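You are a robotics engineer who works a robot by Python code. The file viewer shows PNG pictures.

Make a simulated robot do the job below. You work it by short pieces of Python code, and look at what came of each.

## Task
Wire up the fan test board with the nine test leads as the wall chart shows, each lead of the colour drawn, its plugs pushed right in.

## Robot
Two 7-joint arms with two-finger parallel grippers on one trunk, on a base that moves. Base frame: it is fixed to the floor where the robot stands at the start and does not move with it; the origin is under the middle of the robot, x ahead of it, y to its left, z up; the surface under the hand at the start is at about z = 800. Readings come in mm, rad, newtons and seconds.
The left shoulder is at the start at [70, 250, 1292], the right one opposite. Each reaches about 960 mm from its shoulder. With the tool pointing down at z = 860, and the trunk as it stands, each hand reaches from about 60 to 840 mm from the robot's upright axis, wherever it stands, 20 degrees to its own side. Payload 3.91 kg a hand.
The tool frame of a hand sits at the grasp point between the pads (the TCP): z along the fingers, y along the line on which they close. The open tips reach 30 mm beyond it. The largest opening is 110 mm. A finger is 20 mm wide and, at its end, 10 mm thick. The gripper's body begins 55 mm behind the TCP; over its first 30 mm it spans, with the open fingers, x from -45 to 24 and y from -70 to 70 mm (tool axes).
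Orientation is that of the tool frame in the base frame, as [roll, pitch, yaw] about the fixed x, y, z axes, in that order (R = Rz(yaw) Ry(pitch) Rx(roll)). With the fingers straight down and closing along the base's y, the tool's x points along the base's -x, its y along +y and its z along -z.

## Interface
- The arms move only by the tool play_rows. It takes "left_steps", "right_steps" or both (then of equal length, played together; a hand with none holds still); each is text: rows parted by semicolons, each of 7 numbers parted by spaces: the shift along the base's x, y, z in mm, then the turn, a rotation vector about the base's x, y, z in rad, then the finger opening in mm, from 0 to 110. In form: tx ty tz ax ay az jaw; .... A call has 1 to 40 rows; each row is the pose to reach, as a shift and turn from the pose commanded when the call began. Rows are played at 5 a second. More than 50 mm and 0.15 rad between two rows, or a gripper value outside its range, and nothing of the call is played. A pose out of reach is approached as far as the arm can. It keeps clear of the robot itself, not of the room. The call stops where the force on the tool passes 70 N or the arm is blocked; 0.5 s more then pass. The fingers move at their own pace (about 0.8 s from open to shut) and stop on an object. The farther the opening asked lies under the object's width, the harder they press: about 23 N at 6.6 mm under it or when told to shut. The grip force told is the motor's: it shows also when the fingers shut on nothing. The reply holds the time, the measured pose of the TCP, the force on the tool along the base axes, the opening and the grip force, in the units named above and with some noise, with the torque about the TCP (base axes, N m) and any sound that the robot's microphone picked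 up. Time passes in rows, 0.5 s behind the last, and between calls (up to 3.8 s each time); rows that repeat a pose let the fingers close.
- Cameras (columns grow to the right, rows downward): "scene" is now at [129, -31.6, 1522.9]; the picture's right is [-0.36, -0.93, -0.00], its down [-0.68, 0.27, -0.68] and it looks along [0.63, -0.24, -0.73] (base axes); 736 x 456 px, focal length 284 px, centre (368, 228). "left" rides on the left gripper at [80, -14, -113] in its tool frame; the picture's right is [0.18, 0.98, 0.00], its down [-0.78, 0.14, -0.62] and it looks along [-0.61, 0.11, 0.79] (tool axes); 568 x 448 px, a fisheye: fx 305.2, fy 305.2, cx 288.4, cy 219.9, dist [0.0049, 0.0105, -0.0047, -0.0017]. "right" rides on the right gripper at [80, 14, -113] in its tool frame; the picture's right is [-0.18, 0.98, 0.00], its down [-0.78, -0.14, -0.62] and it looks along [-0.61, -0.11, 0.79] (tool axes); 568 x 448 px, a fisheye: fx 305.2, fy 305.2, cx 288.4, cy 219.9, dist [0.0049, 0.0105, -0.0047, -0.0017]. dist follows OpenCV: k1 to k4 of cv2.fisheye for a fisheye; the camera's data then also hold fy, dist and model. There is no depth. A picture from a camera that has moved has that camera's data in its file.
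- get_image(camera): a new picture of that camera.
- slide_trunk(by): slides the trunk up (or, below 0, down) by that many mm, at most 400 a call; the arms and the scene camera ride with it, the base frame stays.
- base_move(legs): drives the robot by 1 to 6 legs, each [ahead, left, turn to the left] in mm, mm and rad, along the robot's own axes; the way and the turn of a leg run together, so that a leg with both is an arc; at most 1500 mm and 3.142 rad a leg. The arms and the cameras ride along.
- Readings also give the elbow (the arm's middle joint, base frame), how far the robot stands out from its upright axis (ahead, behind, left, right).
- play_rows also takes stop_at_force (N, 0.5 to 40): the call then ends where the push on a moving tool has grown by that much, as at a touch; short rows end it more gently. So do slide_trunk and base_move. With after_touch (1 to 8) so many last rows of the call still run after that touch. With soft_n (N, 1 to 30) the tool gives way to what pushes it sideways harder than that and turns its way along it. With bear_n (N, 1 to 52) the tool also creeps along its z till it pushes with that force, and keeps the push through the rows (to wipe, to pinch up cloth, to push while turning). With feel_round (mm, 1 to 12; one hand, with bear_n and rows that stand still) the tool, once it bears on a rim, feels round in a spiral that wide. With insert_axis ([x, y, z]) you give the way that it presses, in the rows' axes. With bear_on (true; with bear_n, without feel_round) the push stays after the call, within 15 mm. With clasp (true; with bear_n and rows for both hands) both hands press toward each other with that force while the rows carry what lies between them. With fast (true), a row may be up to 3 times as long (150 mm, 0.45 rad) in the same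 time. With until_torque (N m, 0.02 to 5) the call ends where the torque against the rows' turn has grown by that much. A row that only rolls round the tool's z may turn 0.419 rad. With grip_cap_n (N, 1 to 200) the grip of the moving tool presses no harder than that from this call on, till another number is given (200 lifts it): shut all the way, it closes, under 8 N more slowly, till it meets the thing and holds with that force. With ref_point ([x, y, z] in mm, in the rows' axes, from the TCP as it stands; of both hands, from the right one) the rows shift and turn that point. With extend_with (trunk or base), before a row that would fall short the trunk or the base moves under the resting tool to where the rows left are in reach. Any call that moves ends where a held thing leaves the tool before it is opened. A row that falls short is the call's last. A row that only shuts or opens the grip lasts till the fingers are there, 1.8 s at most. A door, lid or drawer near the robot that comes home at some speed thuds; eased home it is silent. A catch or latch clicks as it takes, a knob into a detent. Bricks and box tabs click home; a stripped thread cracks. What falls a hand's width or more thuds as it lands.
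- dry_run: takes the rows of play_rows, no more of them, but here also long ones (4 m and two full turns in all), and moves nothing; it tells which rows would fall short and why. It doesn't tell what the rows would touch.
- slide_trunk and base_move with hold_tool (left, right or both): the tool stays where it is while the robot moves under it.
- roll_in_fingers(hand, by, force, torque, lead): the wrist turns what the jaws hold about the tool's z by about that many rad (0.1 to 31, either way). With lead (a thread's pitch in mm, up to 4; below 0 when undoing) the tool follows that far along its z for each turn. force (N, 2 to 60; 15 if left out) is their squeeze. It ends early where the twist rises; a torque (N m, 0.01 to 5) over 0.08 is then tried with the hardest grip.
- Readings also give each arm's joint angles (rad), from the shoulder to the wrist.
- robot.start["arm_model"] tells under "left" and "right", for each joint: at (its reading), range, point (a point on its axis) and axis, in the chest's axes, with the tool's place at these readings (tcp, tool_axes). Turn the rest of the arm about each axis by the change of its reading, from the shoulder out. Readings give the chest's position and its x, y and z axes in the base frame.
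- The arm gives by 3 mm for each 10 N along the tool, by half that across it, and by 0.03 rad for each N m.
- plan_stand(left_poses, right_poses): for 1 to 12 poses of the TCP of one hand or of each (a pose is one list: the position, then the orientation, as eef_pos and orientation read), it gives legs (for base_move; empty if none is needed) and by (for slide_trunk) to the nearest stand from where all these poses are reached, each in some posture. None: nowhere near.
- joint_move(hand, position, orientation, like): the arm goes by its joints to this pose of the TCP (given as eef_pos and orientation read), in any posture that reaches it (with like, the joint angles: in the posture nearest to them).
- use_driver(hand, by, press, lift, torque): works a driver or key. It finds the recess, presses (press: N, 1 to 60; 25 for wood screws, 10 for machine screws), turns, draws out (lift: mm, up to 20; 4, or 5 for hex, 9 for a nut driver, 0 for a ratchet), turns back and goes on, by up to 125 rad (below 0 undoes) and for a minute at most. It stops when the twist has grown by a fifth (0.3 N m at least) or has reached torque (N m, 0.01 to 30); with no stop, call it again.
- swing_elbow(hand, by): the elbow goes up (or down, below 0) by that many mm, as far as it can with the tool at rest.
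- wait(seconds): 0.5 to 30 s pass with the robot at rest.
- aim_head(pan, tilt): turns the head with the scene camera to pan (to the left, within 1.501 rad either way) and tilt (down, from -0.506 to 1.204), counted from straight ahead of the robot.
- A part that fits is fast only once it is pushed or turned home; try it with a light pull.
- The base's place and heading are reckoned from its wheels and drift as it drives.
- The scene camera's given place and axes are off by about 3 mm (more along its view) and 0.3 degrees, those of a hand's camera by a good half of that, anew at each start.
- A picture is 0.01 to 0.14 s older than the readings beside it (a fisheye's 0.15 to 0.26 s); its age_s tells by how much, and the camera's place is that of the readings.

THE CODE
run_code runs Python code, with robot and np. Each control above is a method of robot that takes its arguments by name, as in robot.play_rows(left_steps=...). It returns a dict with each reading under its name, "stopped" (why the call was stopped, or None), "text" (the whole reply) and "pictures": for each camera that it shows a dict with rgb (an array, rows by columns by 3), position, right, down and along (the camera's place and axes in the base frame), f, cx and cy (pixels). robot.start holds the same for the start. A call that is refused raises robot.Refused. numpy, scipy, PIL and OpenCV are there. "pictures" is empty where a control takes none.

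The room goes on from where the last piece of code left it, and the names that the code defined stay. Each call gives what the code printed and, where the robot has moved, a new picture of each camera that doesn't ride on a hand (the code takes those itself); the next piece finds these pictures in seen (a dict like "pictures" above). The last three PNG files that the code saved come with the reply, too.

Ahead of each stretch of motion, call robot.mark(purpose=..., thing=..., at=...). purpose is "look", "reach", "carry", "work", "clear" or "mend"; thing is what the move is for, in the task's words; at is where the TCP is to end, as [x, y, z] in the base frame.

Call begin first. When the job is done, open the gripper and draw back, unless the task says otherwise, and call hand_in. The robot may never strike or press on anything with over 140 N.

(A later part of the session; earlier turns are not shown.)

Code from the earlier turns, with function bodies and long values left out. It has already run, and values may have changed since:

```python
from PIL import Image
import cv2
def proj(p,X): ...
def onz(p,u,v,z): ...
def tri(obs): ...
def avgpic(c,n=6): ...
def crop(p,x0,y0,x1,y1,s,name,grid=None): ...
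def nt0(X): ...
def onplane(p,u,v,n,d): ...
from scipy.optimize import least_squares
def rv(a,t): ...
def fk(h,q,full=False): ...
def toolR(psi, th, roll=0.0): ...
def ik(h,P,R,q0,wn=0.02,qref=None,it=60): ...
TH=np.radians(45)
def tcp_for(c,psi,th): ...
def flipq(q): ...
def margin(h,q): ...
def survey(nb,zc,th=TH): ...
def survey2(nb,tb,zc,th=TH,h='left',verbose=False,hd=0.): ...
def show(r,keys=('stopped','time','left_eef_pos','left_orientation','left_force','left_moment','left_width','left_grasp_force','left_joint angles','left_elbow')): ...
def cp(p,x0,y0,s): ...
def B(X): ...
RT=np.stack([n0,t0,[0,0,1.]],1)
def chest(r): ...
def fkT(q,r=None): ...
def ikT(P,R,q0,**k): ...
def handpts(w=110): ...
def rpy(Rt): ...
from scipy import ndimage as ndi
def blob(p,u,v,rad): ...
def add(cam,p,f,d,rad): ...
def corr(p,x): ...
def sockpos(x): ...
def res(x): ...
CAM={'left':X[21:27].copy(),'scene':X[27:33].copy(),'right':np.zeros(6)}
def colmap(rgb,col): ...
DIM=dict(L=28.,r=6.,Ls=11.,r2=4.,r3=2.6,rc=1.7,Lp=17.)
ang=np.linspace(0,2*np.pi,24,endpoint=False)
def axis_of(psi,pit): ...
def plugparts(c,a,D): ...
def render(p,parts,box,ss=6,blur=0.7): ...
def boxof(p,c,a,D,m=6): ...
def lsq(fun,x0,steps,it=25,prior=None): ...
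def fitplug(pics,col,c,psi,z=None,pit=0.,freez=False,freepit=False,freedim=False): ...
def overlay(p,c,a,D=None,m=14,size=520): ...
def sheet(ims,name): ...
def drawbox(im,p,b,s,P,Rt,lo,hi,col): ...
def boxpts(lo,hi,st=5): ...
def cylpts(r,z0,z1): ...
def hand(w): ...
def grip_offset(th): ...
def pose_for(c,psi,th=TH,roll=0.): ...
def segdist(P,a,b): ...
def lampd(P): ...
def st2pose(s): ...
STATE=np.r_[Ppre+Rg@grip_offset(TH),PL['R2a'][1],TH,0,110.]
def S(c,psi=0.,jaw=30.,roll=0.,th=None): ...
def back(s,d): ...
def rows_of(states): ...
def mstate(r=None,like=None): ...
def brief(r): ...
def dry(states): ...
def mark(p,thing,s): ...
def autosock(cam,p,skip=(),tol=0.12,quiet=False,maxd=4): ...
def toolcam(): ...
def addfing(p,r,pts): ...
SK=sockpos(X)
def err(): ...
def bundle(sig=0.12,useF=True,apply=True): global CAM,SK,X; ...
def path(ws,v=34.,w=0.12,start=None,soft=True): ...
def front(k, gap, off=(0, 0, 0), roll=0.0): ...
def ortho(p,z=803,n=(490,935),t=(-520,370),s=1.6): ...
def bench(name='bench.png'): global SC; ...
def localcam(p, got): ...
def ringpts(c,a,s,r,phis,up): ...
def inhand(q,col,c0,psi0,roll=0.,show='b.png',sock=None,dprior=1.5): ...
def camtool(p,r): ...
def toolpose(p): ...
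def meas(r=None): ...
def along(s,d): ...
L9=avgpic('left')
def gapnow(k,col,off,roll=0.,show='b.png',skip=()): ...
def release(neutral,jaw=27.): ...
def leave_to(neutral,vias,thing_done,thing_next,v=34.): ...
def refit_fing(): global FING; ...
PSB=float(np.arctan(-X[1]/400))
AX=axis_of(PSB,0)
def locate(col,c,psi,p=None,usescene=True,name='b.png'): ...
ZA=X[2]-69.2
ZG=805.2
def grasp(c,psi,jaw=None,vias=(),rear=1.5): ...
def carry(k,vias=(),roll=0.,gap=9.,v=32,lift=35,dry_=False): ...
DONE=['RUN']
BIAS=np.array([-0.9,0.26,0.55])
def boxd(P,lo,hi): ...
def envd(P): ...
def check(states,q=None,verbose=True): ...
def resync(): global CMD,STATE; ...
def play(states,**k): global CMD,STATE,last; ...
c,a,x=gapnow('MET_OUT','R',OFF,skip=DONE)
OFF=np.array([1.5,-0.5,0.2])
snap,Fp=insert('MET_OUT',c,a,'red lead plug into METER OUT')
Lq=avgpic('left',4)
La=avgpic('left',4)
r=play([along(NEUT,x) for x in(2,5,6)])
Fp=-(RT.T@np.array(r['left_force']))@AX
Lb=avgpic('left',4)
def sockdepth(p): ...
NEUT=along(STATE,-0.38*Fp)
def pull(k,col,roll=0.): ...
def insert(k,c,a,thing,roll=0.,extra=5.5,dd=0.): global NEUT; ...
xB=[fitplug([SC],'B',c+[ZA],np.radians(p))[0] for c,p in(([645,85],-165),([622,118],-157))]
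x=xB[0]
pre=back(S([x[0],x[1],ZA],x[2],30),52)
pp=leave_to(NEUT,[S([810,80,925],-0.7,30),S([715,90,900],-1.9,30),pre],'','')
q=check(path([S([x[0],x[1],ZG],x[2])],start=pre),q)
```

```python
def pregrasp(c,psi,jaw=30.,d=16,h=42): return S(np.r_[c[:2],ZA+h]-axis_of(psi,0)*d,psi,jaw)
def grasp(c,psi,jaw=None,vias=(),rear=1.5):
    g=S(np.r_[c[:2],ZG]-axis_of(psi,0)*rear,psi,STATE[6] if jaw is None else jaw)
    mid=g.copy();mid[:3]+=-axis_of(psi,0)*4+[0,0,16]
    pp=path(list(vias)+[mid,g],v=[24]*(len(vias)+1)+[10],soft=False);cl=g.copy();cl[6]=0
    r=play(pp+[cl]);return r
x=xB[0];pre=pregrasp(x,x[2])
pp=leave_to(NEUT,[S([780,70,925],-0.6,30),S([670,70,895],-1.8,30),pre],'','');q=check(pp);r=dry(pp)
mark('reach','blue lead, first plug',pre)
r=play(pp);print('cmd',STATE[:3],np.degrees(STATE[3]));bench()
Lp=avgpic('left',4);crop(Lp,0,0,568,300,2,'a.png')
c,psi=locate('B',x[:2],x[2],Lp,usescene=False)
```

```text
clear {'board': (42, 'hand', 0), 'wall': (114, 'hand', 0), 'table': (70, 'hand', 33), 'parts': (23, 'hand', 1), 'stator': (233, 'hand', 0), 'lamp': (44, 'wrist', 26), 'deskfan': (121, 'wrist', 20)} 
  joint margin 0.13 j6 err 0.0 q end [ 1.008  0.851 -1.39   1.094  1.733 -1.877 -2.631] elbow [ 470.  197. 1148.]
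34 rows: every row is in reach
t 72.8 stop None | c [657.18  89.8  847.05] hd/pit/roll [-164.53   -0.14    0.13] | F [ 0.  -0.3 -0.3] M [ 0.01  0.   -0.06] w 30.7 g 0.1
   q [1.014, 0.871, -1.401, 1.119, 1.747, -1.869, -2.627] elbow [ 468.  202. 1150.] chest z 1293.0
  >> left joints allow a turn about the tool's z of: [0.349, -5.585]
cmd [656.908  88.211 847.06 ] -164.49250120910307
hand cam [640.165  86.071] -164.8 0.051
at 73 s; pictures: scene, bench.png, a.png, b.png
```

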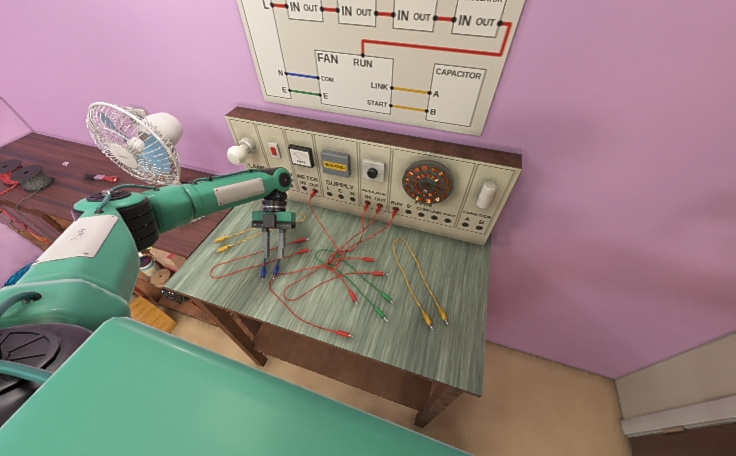

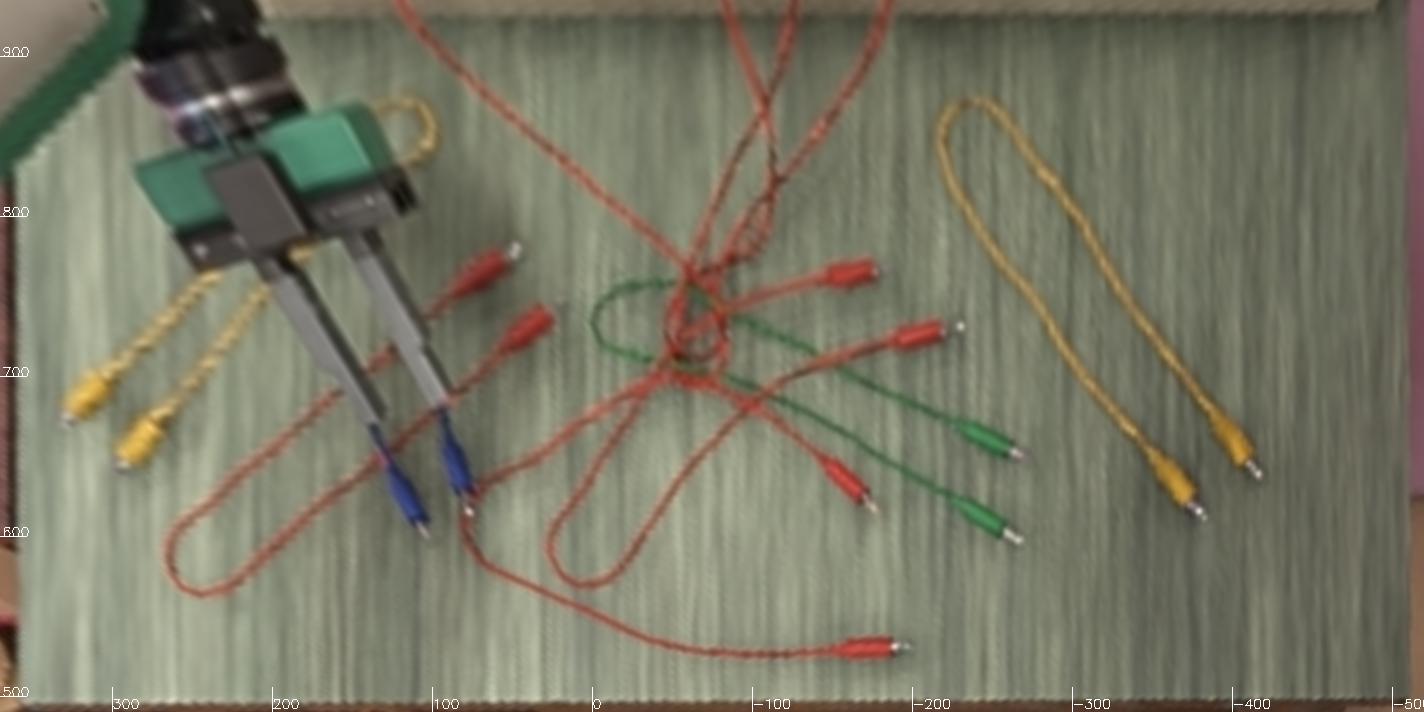

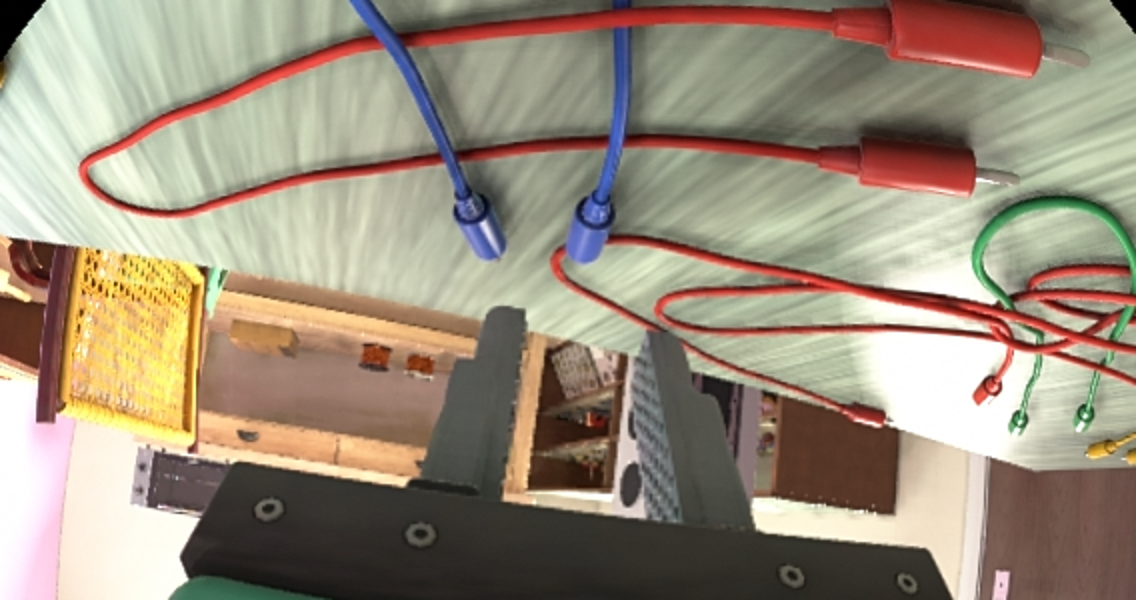

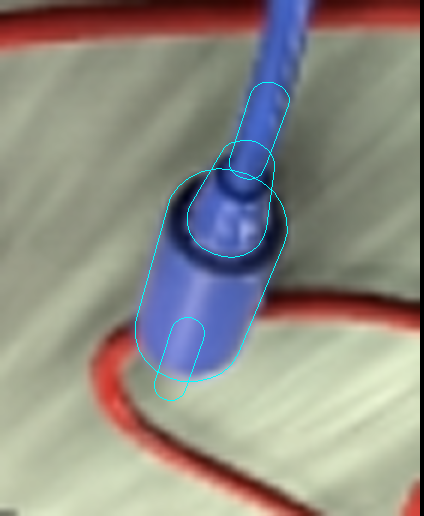

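```python
r=grasp([640.6,85.3],psi,jaw=26)
assert 10<r['left_width']<13
tgt=front('N',9,OFF);up=STATE.copy();up[2]+=35
mid=along(tgt,-25);mid[2]+=6;mid[1]+=4
pp=path([up,S([680,50,895],-1.8,0),S([790,-15,905],-0.5,0),mid,tgt],v=[22,36,36,30,16]);check(pp)
mark('carry','blue lead plug to SUPPLY N',tgt)
r=play(pp);print('cmd',STATE[:3])
c,a,x=gapnow('N','B',OFF,skip=DONE);bench()
```

```text
t 74.7 stop None | c [642.51  85.47 805.06] hd/pit/roll [-164.92   -0.33    0.07] | F [1.2 0.8 0.3] M [ 0.01 -0.01  0.  ] w 11.3 g 22.9
   q [0.949, 0.846, -1.405, 1.086, 1.719, -1.812, -2.66] elbow [ 465.  194. 1130.] chest z 1293.0
  >> left joints allow a turn about the tool's z of: [0.349, -5.585]
clear {'board': (66, 'hand', 33), 'wall': (138, 'hand', 33), 'table': (36, 'hand', 0), 'parts': (46, 'wrist', 2), 'stator': (116, 'hand', 33), 'lamp': (52, 'wrist', 8), 'deskfan': (139, 'wrist', 11)} 
  joint margin 0.16 j6 err 0.0 q end [ 0.788  0.779 -1.122  1.592  0.395 -0.913  0.994] elbow [ 451.  178. 1089.]
t 81.7 stop None | c [888.31 -51.19 874.08] hd/pit/roll [-0.1   0.02 -0.01] | F [-0.1 -0.1  0.8] M [0.03 0.01 0.  ] w 11.2 g 22.8
   q [0.792, 0.796, -1.133, 1.609, 0.4, -0.908, 1.0] elbow [ 451.  180. 1094.] chest z 1293.1
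  >> left joints allow a turn about the tool's z of: [5.061, -3.316]
cmd [889.07  -51.848 874.06 ]
sockets 4 cam [-1.51 -0.04  0.28] fit [-0.24 -0.99  0.44] [-0.9 -3.2] | face to socket [25.99  0.89  0.28] tip to socket [10.01  1.16  1.18]
at 82 s; pictures: scene, b.png, bench.png
```

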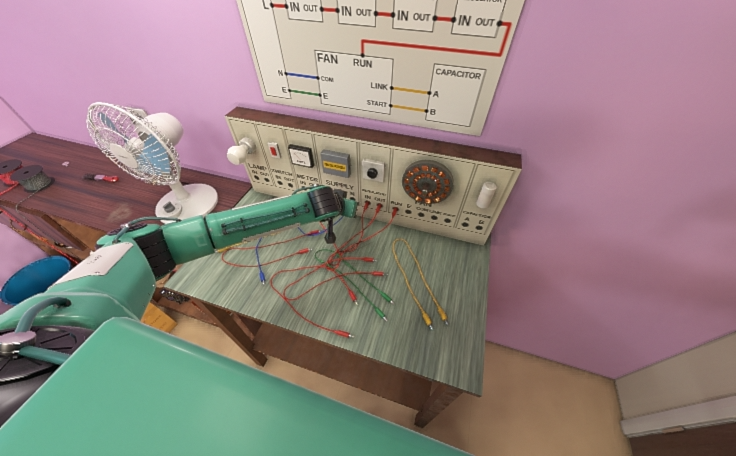

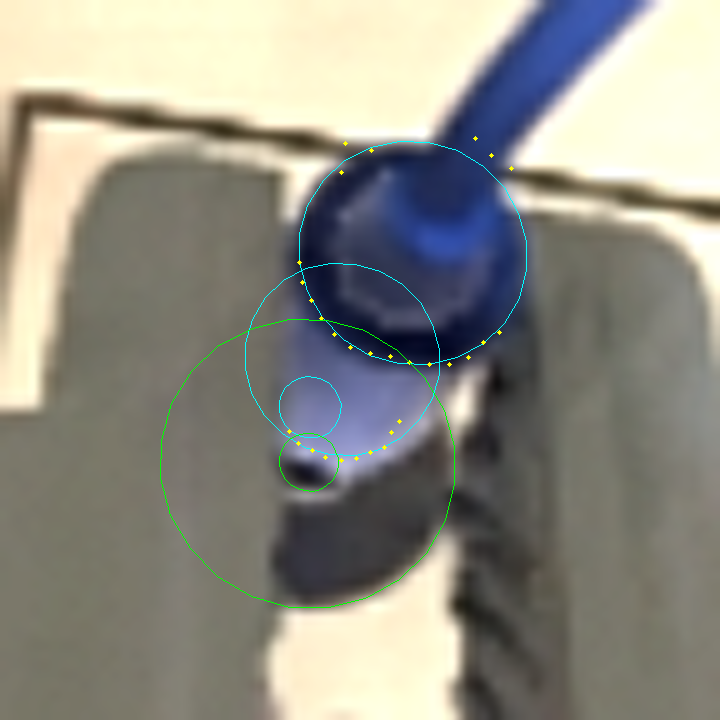

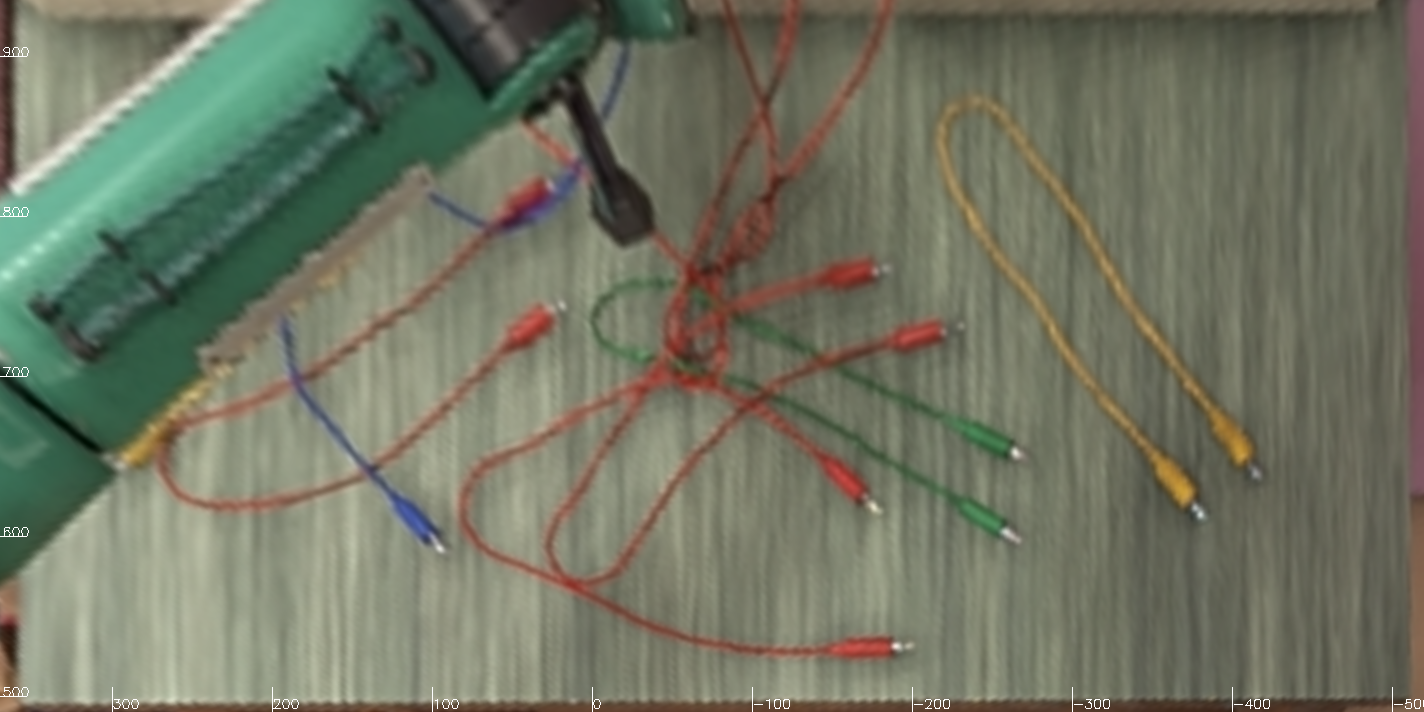

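```python
import inspect
def inhand(q,col,c0,psi0,roll=0.,show='b.png',sock=None,dprior=1.5):
    img=q['rgb'].astype(np.float32);gray=img.mean(2)
    R_,G_,B_=img[...,0],img[...,1],img[...,2]
    key={'R':R_+0.0*G_,'B':B_,'G':G_,'Y':(R_+G_)/2}[col]     # the plug's own bright channel against the dark socket ring
    Rh=rv([0,0,1],psi0)@rv([1,0,0],roll);up=Rh[:,2]
    def un(x):
        a=Rh@axis_of(x[3],x[4]);return c0+Rh@x[:3],a
    F=[(-13.75,DIM['r'],np.radians(np.linspace(-75,55,14)),'rear'),(13.75,DIM['r'],np.radians(np.linspace(-40,50,13)),'front'),(-13.75,DIM['r'],np.radians(np.r_[-150,-140,-130,140,150,160]),'low')]
    x=np.zeros(5);pts=[]
    for it,rng in enumerate((6,3,2)):
        c,a=un(x);pts=[]
        for s,r,ph,kind in F:
            uv=proj(q,ringpts(c,a,s,r,ph,up)@RT.T);ctr=proj(q,B(c+a*s));nr=uv-ctr;nr/=np.linalg.norm(nr,axis=1)[:,None]
            ds=np.arange(-rng-1,rng+1.01,0.125)
            for i in range(len(ph)):
                xy=uv[i]+np.outer(ds,nr[i]);smp=lambda m:ndi.map_coordinates(m,[xy[:,1],xy[:,0]],order=3,prefilter=False)
                gr=-np.gradient(smp(key)) if kind=='front' else np.gradient(np.log(smp(gray)+12))
                gr=gr[8:-8];j=gr.argmax()
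                if 0<j<len(gr)-1: pts.append((s,r,ph[i],uv[i]+ds[8+j]*nr[i],nr[i],kind))
        def res(x):
            c,a=un(x)
            o=[(proj(q,ringpts(c,a,s,r,np.array([ph]),up)[0]@RT.T)-e)@nv/(0.3 if kind!='low' else 0.8) for s,r,ph,e,nv,kind in pts]
            return np.r_[o,x[0]/dprior*2,x[1]/2,x[2]/1.0,x[3]/0.006,x[4]/0.04]
        x=least_squares(res,x,loss='soft_l1',x_scale=[1,1,1,.03,.03]).x
    c,a=un(x);uv0=proj(q,B(c));b=(int(uv0[0])-36,int(uv0[1])-30,int(uv0[0])+36,int(uv0[1])+42);s_=10
    im=cv2.resize(np.clip(q['rgb'][b[1]:b[3],b[0]:b[2]]*1.4,0,255).astype(np.uint8),None,fx=s_,fy=s_,interpolation=cv2.INTER_CUBIC)
    tp=lambda uv:((uv-[b[0],b[1]]+.5)*s_).round().astype(np.int32)
    for s,r in((-13.75,DIM['r']),(13.75,DIM['r']),(29.75,2)): cv2.polylines(im,[tp(proj(q,ringpts(c,a,s,r,ang,up)@RT.T))],True,(0,255,255),1)
    for t in pts: cv2.circle(im,tuple(tp(t[3]).tolist()),2,(255,0,255),-1)
    if sock is not None:
        for r in(2,10): cv2.polylines(im,[tp(proj(q,ringpts(SK[sock],axis_of(PSB,0),0,r,ang,up)@RT.T))],True,(0,255,0),1)
    if show: Image.fromarray(im).save(show)
    return c,a,x,im
# bias of the new fit, from pictures of plugs known to be seated
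for p,k in((L9,'RUN'),(La,'MET_OUT'),(Lb,'MET_OUT')):
    q,d,mx=localcam(p,autosock('left',p,quiet=True,skip=DONE));P,R=toolpose(p);c0=P+R@grip_offset(TH)+[3 if k=='RUN' else 1.5,-.5,0.5]
    cc,aa,xx,_=inhand(q,'R',c0,0.005,show=None);print(k,(SK[k]-cc-aa*13.75).round(2),(SK[k]-cc-aa*29.75).round(2),np.degrees(xx[3:]))
c,a,x=gapnow('N','B',OFF,skip=DONE)
crop(avgpic('left',3),100,40,480,260,4,'a.png')
```

```text
RUN [-1.21  0.05 -0.17] [-17.21  -0.26  -0.45] [0.797 0.992]
MET_OUT [ 0.69  0.   -0.5 ] [-15.3   -0.09  -0.94] [0.045 1.588]
MET_OUT [-0.45 -0.16 -0.26] [-16.45  -0.21  -0.53] [-0.097  0.947]
sockets 4 cam [-1.57 -0.19  0.48] fit [ 0.08 -0.95  0.76] [ 0.  -1.3] | face to socket [25.64  0.65 -0.5 ] tip to socket [ 9.65  0.68 -0.14]
at 82 s; pictures: b.png, a.png
```

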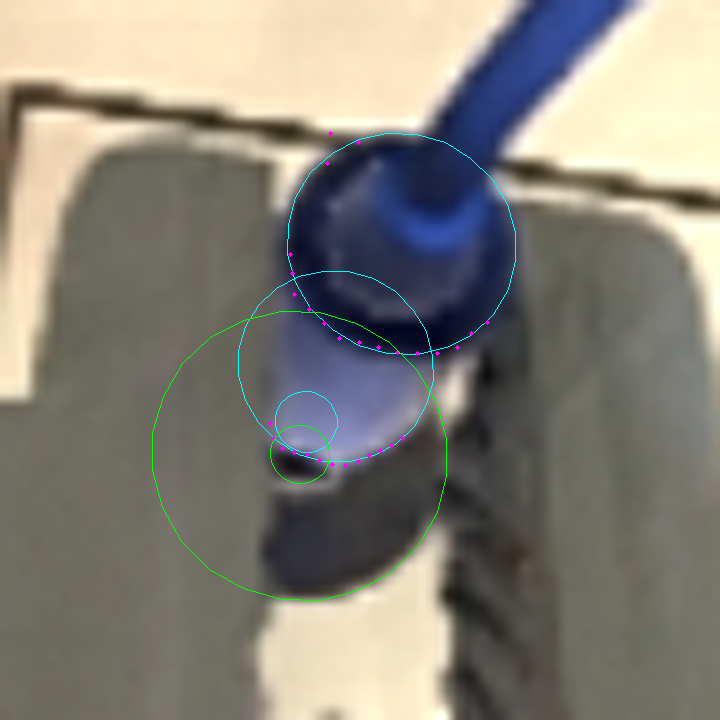

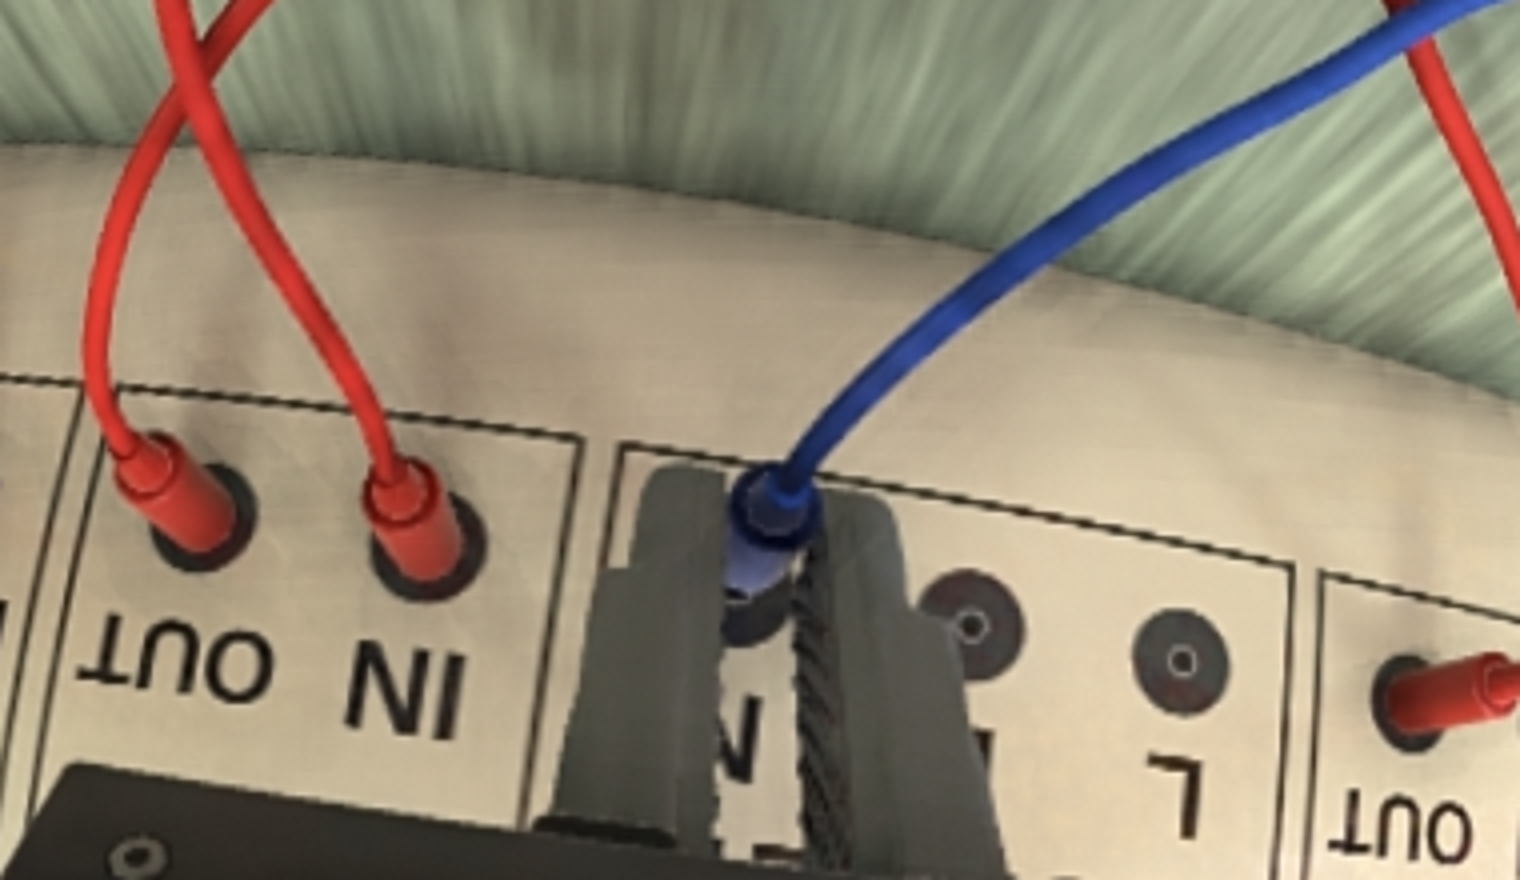

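```python
BIAS=np.array([-0.5,-0.1,-0.5])
snap,Fp=insert('N',c,a,'blue lead plug into SUPPLY N')
if snap: pull('N','B');DONE.append('N')
bench()
```

```text
t 84.1 stop None | c [912.92 -51.42 875.33] hd/pit/roll [0.02 0.75 0.04] | F [-14.9   0.5   0.3] M [0.01 0.23 0.05] w 11.2 g 23.0
   q [0.831, 0.749, -1.133, 1.511, 0.452, -0.888, 0.937] elbow [ 466.  165. 1092.] chest z 1291.5
  >> left joints allow a turn about the tool's z of: [5.061, -3.316]
  >> heard: snap
depth 26.1 lat [-0.    0.72  0.36] push 14.9 snap True
t 84.9 stop None | c [913.28 -51.58 874.36] hd/pit/roll [0.   0.26 0.08] | F [-0.8  0.2 -1. ] M [ 0.01  0.03 -0.01] w 11.2 g 22.7
   q [0.831, 0.757, -1.143, 1.524, 0.435, -0.88, 0.96] elbow [ 464.  169. 1094.] chest z 1292.6
  >> left joints allow a turn about the tool's z of: [5.061, -3.316]
pull -0.8 moved 0.36
sockets 4 cam [ 0.03 -0.08  0.25] fit [0.42 0.45 0.56] [-0.1 -0.7] | face to socket [ 0.38 -0.47 -0.69] tip to socket [-15.62  -0.44  -0.49]
at 85 s; pictures: scene, b.png, bench.png
```

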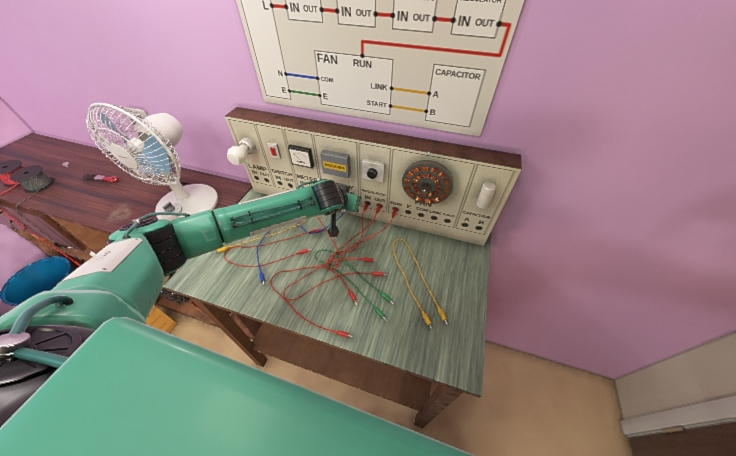

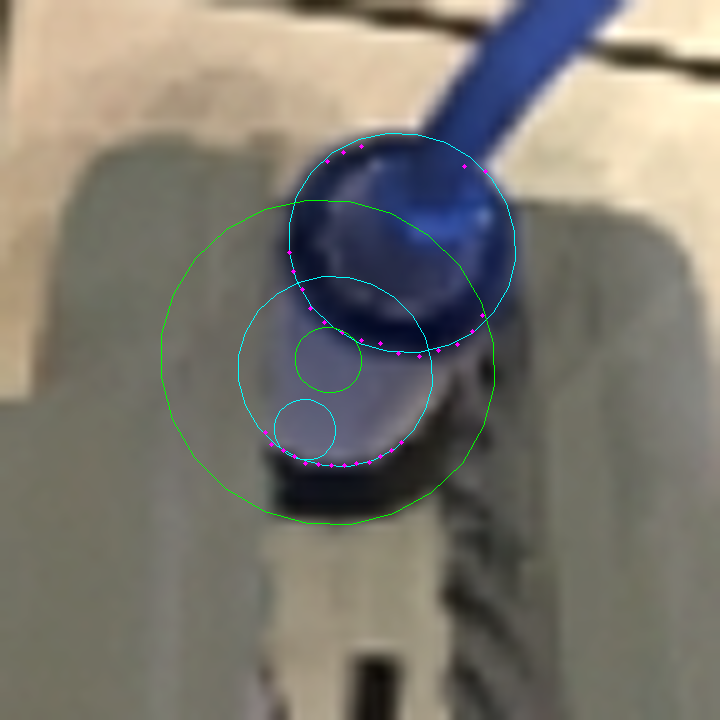

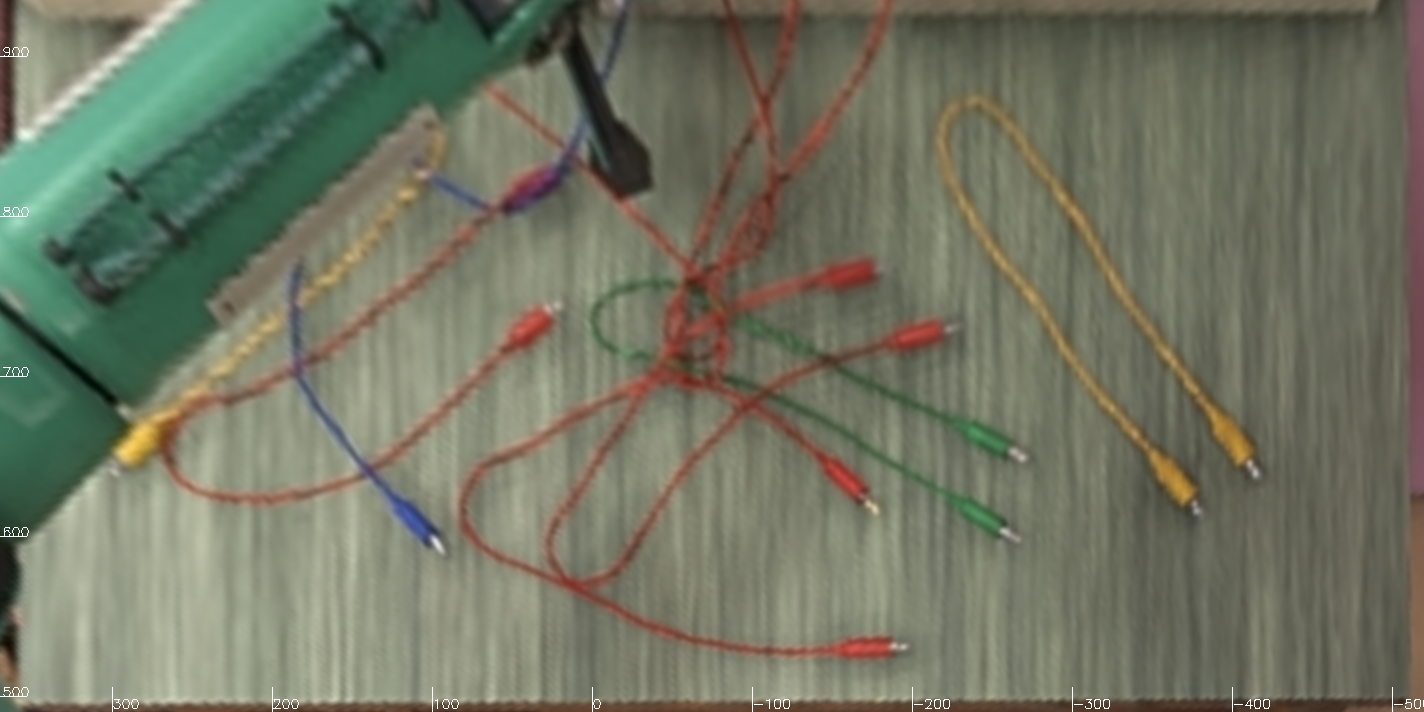

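```python
def insert(k,c,a,thing,roll=0.,extra=5.5,dd=0.):
    global NEUT
    Rr=rv([1,0,0],roll)
    d=SK[k]-(c+a*13.75);dt=SK[k]-(c+a*29.75);depth=d@AX+0.0+dd
    lat=dt-AX*(dt@AX)-Rr@np.r_[0,BIAS[1:]]
    assert np.linalg.norm(lat)<4.5 and 18<depth<36,(lat,depth)
    s=STATE.copy();s[:3]+=lat
    ds=list(np.linspace(0,depth-3,int(np.ceil((depth-3)/4.5))+1)[1:])+[depth,depth+2.5,depth+4.3,depth+extra]
    mark('work',thing,along(s,depth))
    r=play([along(s,x) for x in ds],stop_at_force=22)
    Fp=-(RT.T@np.array(r['left_force']))@AX
    snap='snap' in r['text']
    NEUT=along(STATE,(mstate()[:3]-STATE[:3])@AX+0.3)
    print('depth',round(depth,1),'lat',lat.round(2),'push',round(Fp,1),'snap',snap)
    return snap,Fp
def pull(k,col,roll=0.):
    m0=mstate()[:3]
    r=play([along(NEUT,x) for x in(0.5,-2.1,-2.1)]);Fp=(RT.T@np.array(r['left_force']))@AX
    print('pull',round(Fp,1),'moved',((mstate()[:3]-m0)@AX).round(2))
    c,a,x=gapnow(k,col,OFF,roll,skip=DONE)
    return Fp,(SK[k]-c-a*13.75)@AX
NEUT=STATE.copy();m0=mstate()[:3]
r=play([along(NEUT,-2.2)]*2);Fp=(RT.T@np.array(r['left_force']))@AX;mv=(mstate()[:3]-m0)@AX;print(Fp,mv)
assert Fp>2 and mv>-1.2
x,cost=fitplug([SC],'B',[610,112,ZA],np.radians(-140));print(x[:2],np.degrees(x[2]),cost)
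pre=pregrasp(x,x[2],28)
pp=leave_to(NEUT,[S([780,0,925],-0.6,28),S([665,75,895],-1.7,28),pre],'','');q=check(pp)
mark('reach','blue lead, second plug',pre)
r=play(pp);print('cmd',STATE[:3],np.degrees(STATE[3]));bench()
Lp=avgpic('left',4);crop(Lp,0,0,568,300,2,'a.png')
c,psi=locate('B',x[:2],x[2],Lp,usescene=False)
```

```text
t 85.4 stop None | c [912.77 -51.63 874.98] hd/pit/roll [ 0.02 -0.02  0.  ] | F [ 5.5  0.7 -1.1] M [-0.02 -0.04  0.03] w 11.2 g 23.1
   q [0.827, 0.759, -1.14, 1.529, 0.426, -0.878, 0.965] elbow [ 463.  170. 1095.] chest z 1293.7
  >> left joints allow a turn about the tool's z of: [5.061, -3.316]
5.494572692724826 -0.5074773312504132
[610.687 112.163] -136.89863778136578 0.05699003253093067
clear {'board': (42, 'hand', 0), 'wall': (114, 'hand', 0), 'table': (70, 'hand', 29), 'parts': (23, 'hand', 1), 'stator': (106, 'hand', 2), 'lamp': (44, 'wrist', 29), 'deskfan': (105, 'wrist', 24)} 
  joint margin 0.31 j6 err 0.0 q end [ 0.851  1.066 -1.251  1.192  1.946 -1.699 -2.361] elbow [ 398.  248. 1159.]
t 91.9 stop None | c [622.57 123.98 847.81] hd/pit/roll [-137.1    -0.13    0.1 ] | F [-0.   0.7  0. ] M [ 0.03 -0.01  0.01] w 28.2 g 0.1
   q [0.887, 1.079, -1.309, 1.204, 1.976, -1.682, -2.368] elbow [ 399.  249. 1169.] chest z 1291.7
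  >> left joints allow a turn about the tool's z of: [0.524, -5.411]
cmd [622.369 123.096 847.06 ] -136.89863778136578
hand cam [605.255 108.846] -136.7 0.166
at 92 s; pictures: scene, bench.png, a.png, b.png
```

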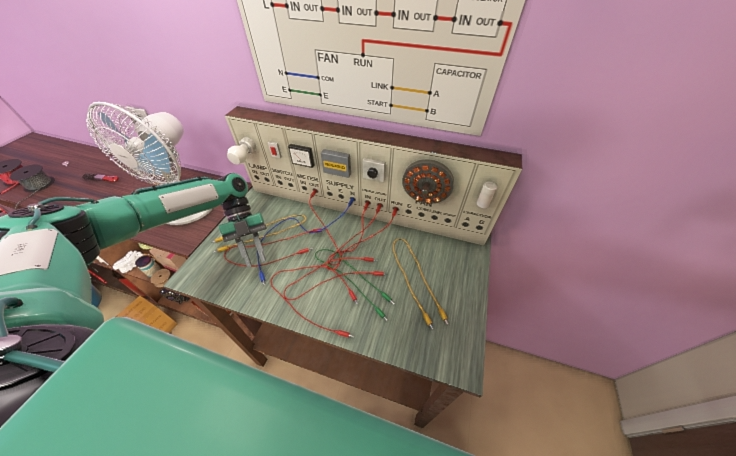

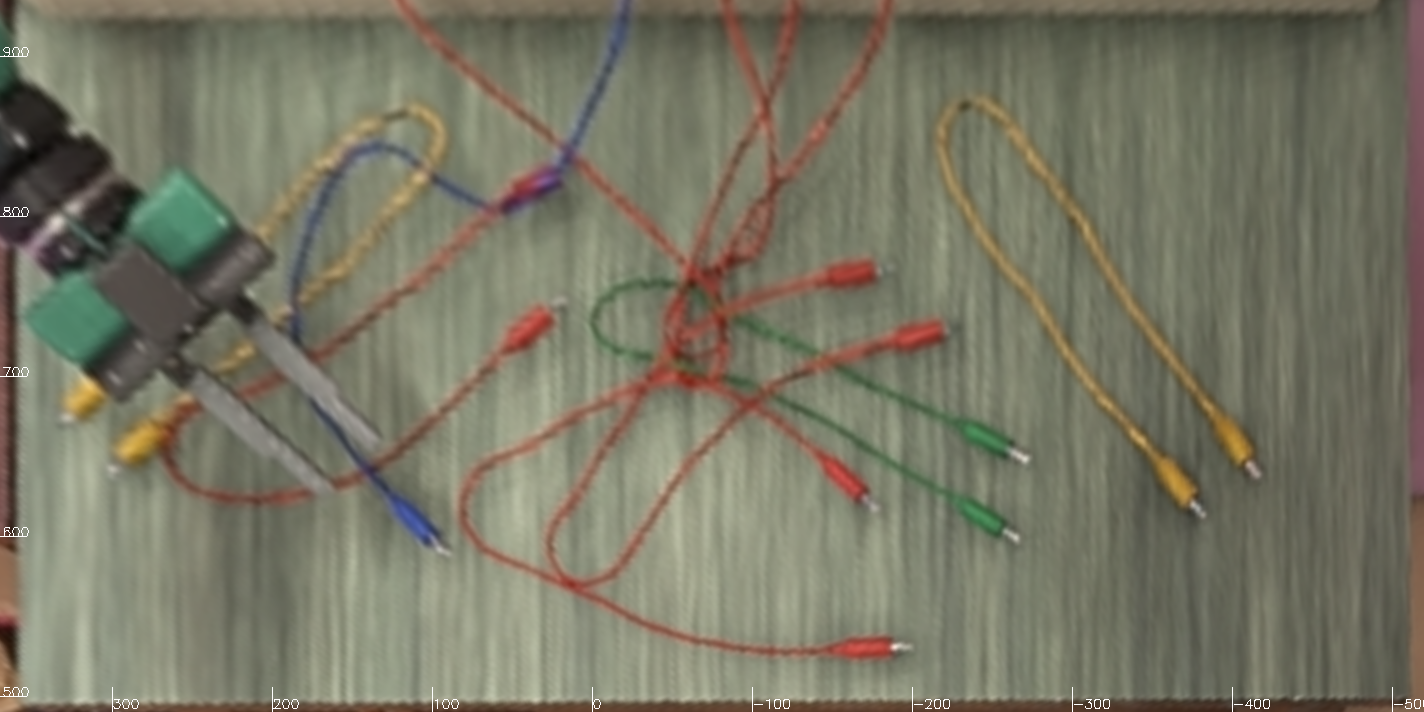

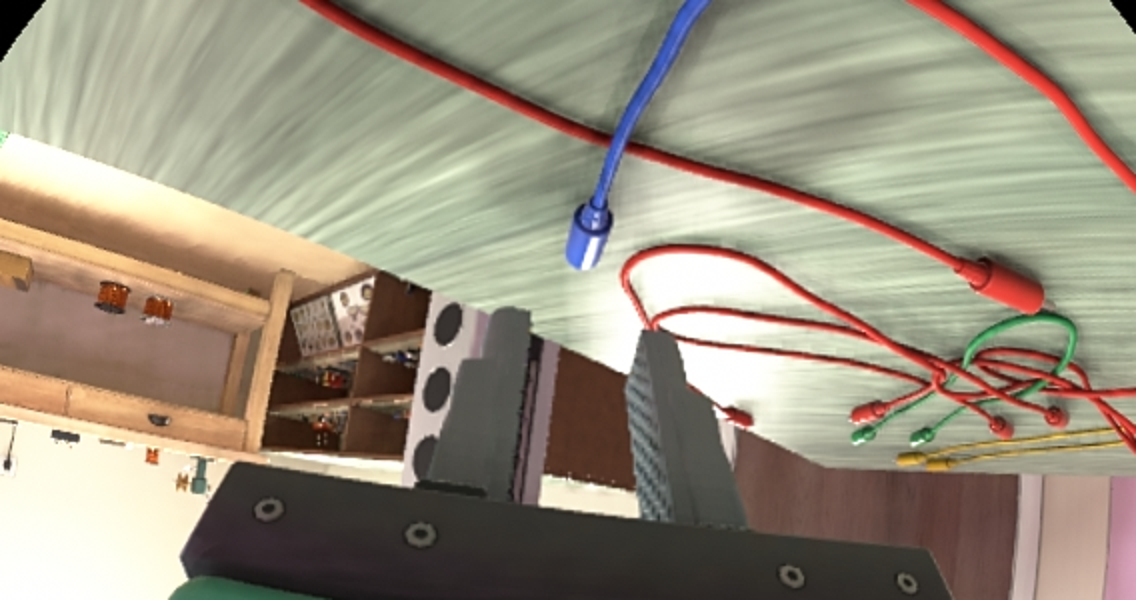

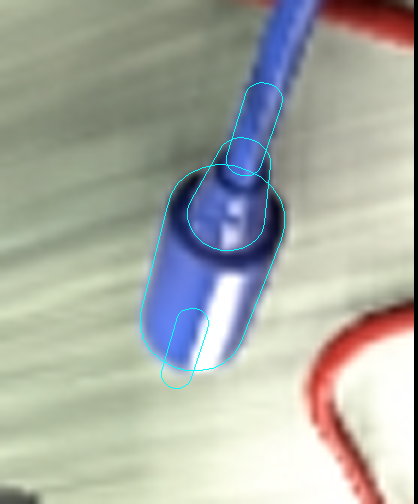

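```python
DIM['r']=6.1
q=corr(Lp,CAM['left'])
x2,cost=fitplug([SC],'B',[608,110,ZA],psi);print('scene',x2[:4],cost)
x3,cost=fitplug([q,SC],'B',[607,110,ZA+1],psi,freez=True);print('both z',x3[:5],cost)
x4,cost=fitplug([q,SC],'B',[607,110,ZA+1],psi,freez=True,freepit=True);print('both z pit',x4[:5],cost)
sheet([overlay(p,x4[[0,1,3]],axis_of(x4[2],x4[4]),m=14) for p in(q,SC)],'b.png')
DIM['r']=5.8
for k,c0,p0,col in(('R1b',[730,39],-.8,'R'),('R4b',[532,-168],-1.55,'R')):
    xa_,_=fitplug([SC],col,c0+[ZA],p0);xb_,cs=fitplug([q],col,xa_[[0,1,3]],xa_[2]);print(k,xa_[:3],xb_[:3],cs)
```

```text
scene [610.03  111.512  -2.384 805.06 ] 0.046248808935483915
both z [603.08  106.444  -2.387 803.383   0.   ] 0.16069235620581515
both z pit [605.075 108.634  -2.383 804.591  -0.039] 0.1561032754732674
R1b [730.681  37.774  -0.848] [729.931  34.773  -0.899] 0.01652969282635334
R4b [ 530.116 -172.37    -1.514] [ 526.334 -177.253   -1.643] 0.11037685623349665
at 92 s; pictures: b.png
```

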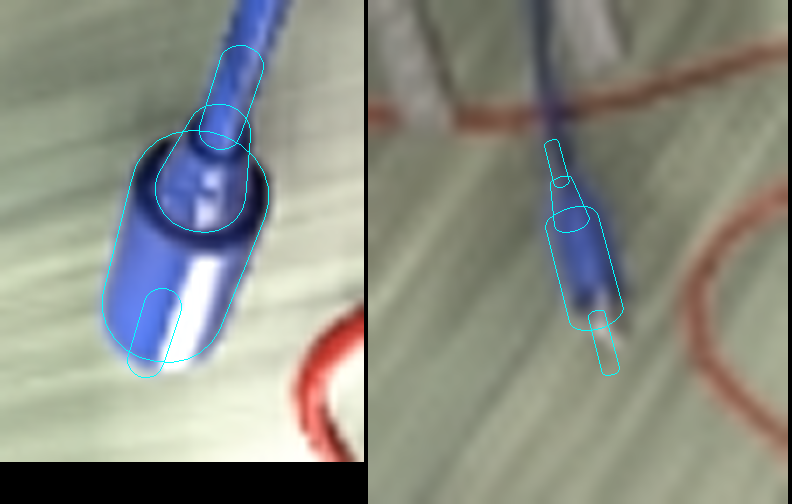

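```python
def ringsheet(q,cands,b,s=16):
    ims=[]
    for c,psi,pit in cands:
        im=cv2.resize(q['rgb'][b[1]:b[3],b[0]:b[2]],None,fx=s,fy=s,interpolation=cv2.INTER_CUBIC);a=axis_of(psi,pit)
        for ss,r in((-13.75,5.8),(13.75,5.8),(-25.75,2.6),(29.75,2)):
            uv=proj(q,ringpts(np.array(c),a,ss,r,ang,np.array([0,0,1.]))@RT.T);cv2.polylines(im,[((uv-b[:2]+.5)*s).round().astype(np.int32)],True,(255,255,0),1)
        ims.append(im)
    return ims
sheet(ringsheet(q,[([603.5,107.5,ZA],-2.386,0),([608,111.5,ZA+2.3],-2.386,0),([608,111.5,ZA+2.3],-2.386,-0.08)],np.array([278,88,312,142]),14),'a.png')
crop(SC,250,258,276,292,22,'b.png')
```

```text
at 92 s; pictures: a.png, b.png
```

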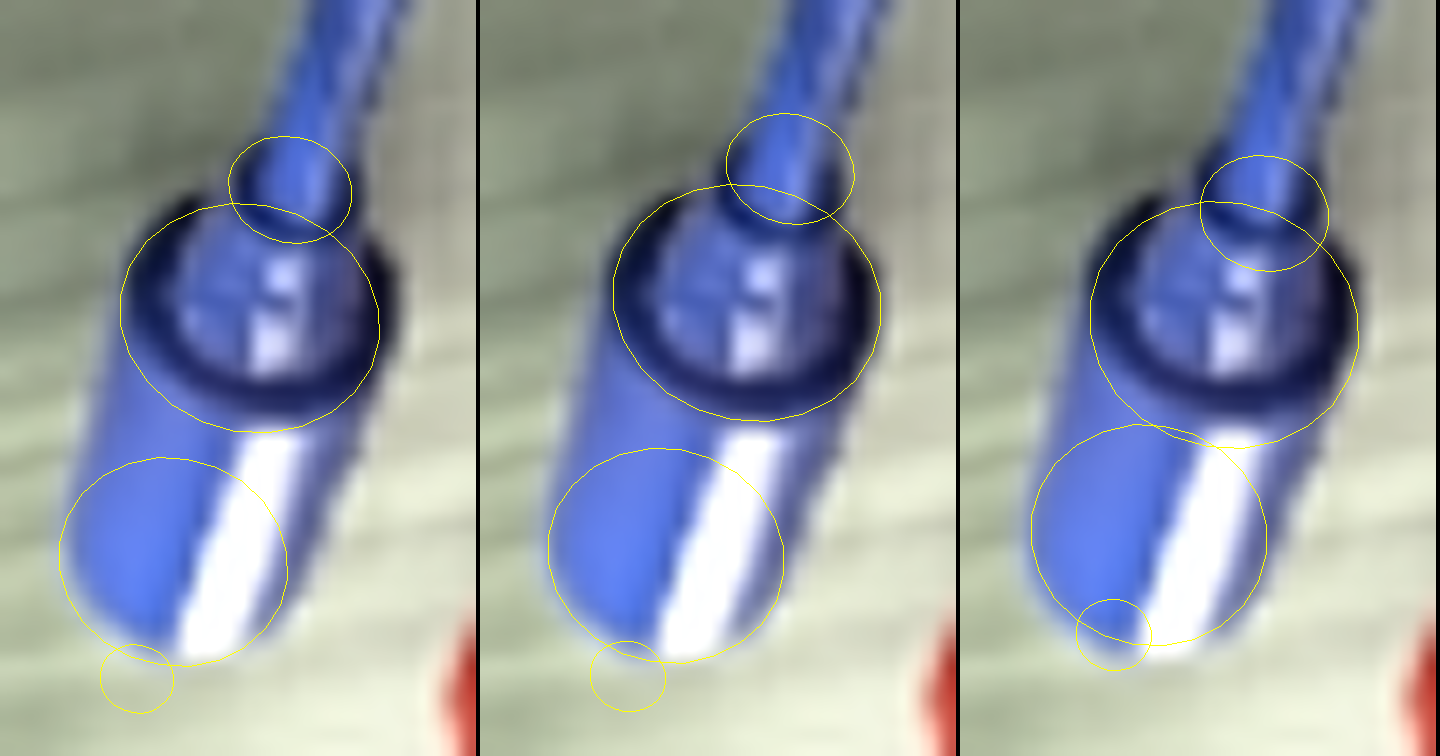

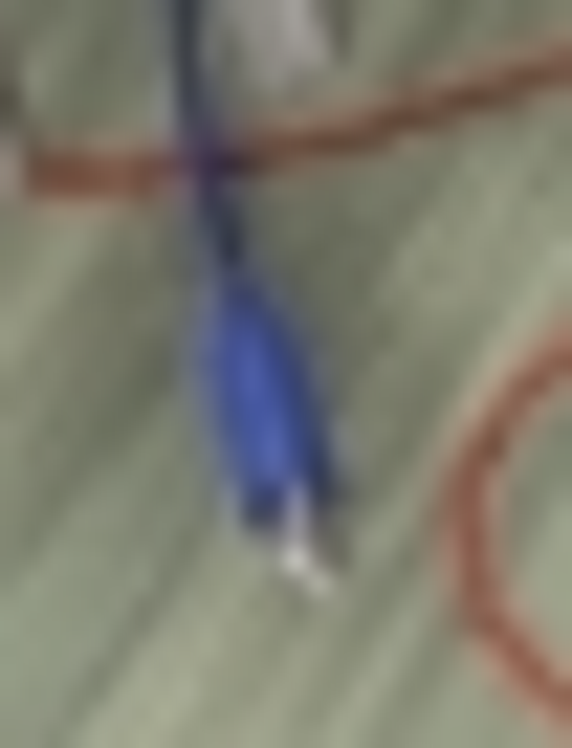

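```python
ZG0=ZG;ZG=ZG0+0.5
r=grasp([607.4,110.7],-2.386);ZG=ZG0
assert 10<r['left_width']<13
tgt=front('COM',9,OFF);up=STATE.copy();up[2]+=35
mid=along(tgt,-25);mid[2]+=6;mid[1]+=6
pp=path([up,S([690,40,915],-1.5,0),S([785,-120,930],-0.45,0),S([830,-235,905],-0.05,0),mid,tgt],v=[22,34,34,30,26,16]);check(pp)
mark('carry','blue lead plug to FAN COM',tgt)
r=play(pp);print('cmd',STATE[:3])
c,a,x=gapnow('COM','B',OFF,skip=DONE);bench()
```

```text
t 93.8 stop None | c [607.92 113.53 806.94] hd/pit/roll [-136.91   -0.3     0.01] | F [ 0.  -0.4  1.1] M [ 0.   -0.01  0.01] w 10.9 g 22.8
   q [0.834, 1.049, -1.34, 1.183, 1.976, -1.606, -2.395] elbow [ 398.  246. 1153.] chest z 1292.2
  >> left joints allow a turn about the tool's z of: [0.524, -5.411]
clear {'board': (65, 'hand', 31), 'wall': (137, 'hand', 31), 'table': (36, 'hand', 0), 'parts': (94, 'hand', 31), 'stator': (38, 'hand', 30), 'lamp': (61, 'wrist', 3), 'deskfan': (116, 'wrist', 5)} 
  joint margin 0.37 j6 err 0.0 q end [ 0.836  0.335 -1.188  1.472  0.181 -1.191  1.141] elbow [ 524.   23. 1040.]
t 100.4 stop None | c [ 889.42 -280.46  874.55] hd/pit/roll [-0.08 -0.24  0.25] | F [-0.6  0.8 -0.1] M [ 0.01 -0.01 -0.01] w 10.9 g 23.1
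   q [0.855, 0.356, -1.223, 1.492, 0.19, -1.189, 1.168] elbow [ 526.   31. 1046.] chest z 1292.4
  >> left joints allow a turn about the tool's z of: [5.236, -2.618]
cmd [ 890.291 -279.52   874.06 ]
sockets 4 cam [ 0.77 -0.03  0.74] fit [-0.02  1.33 -0.32] [ 0.5 -0.2] | face to socket [25.93 -0.05 -0.2 ] tip to socket [ 9.93 -0.16 -0.14]
at 101 s; pictures: scene, b.png, bench.png
```

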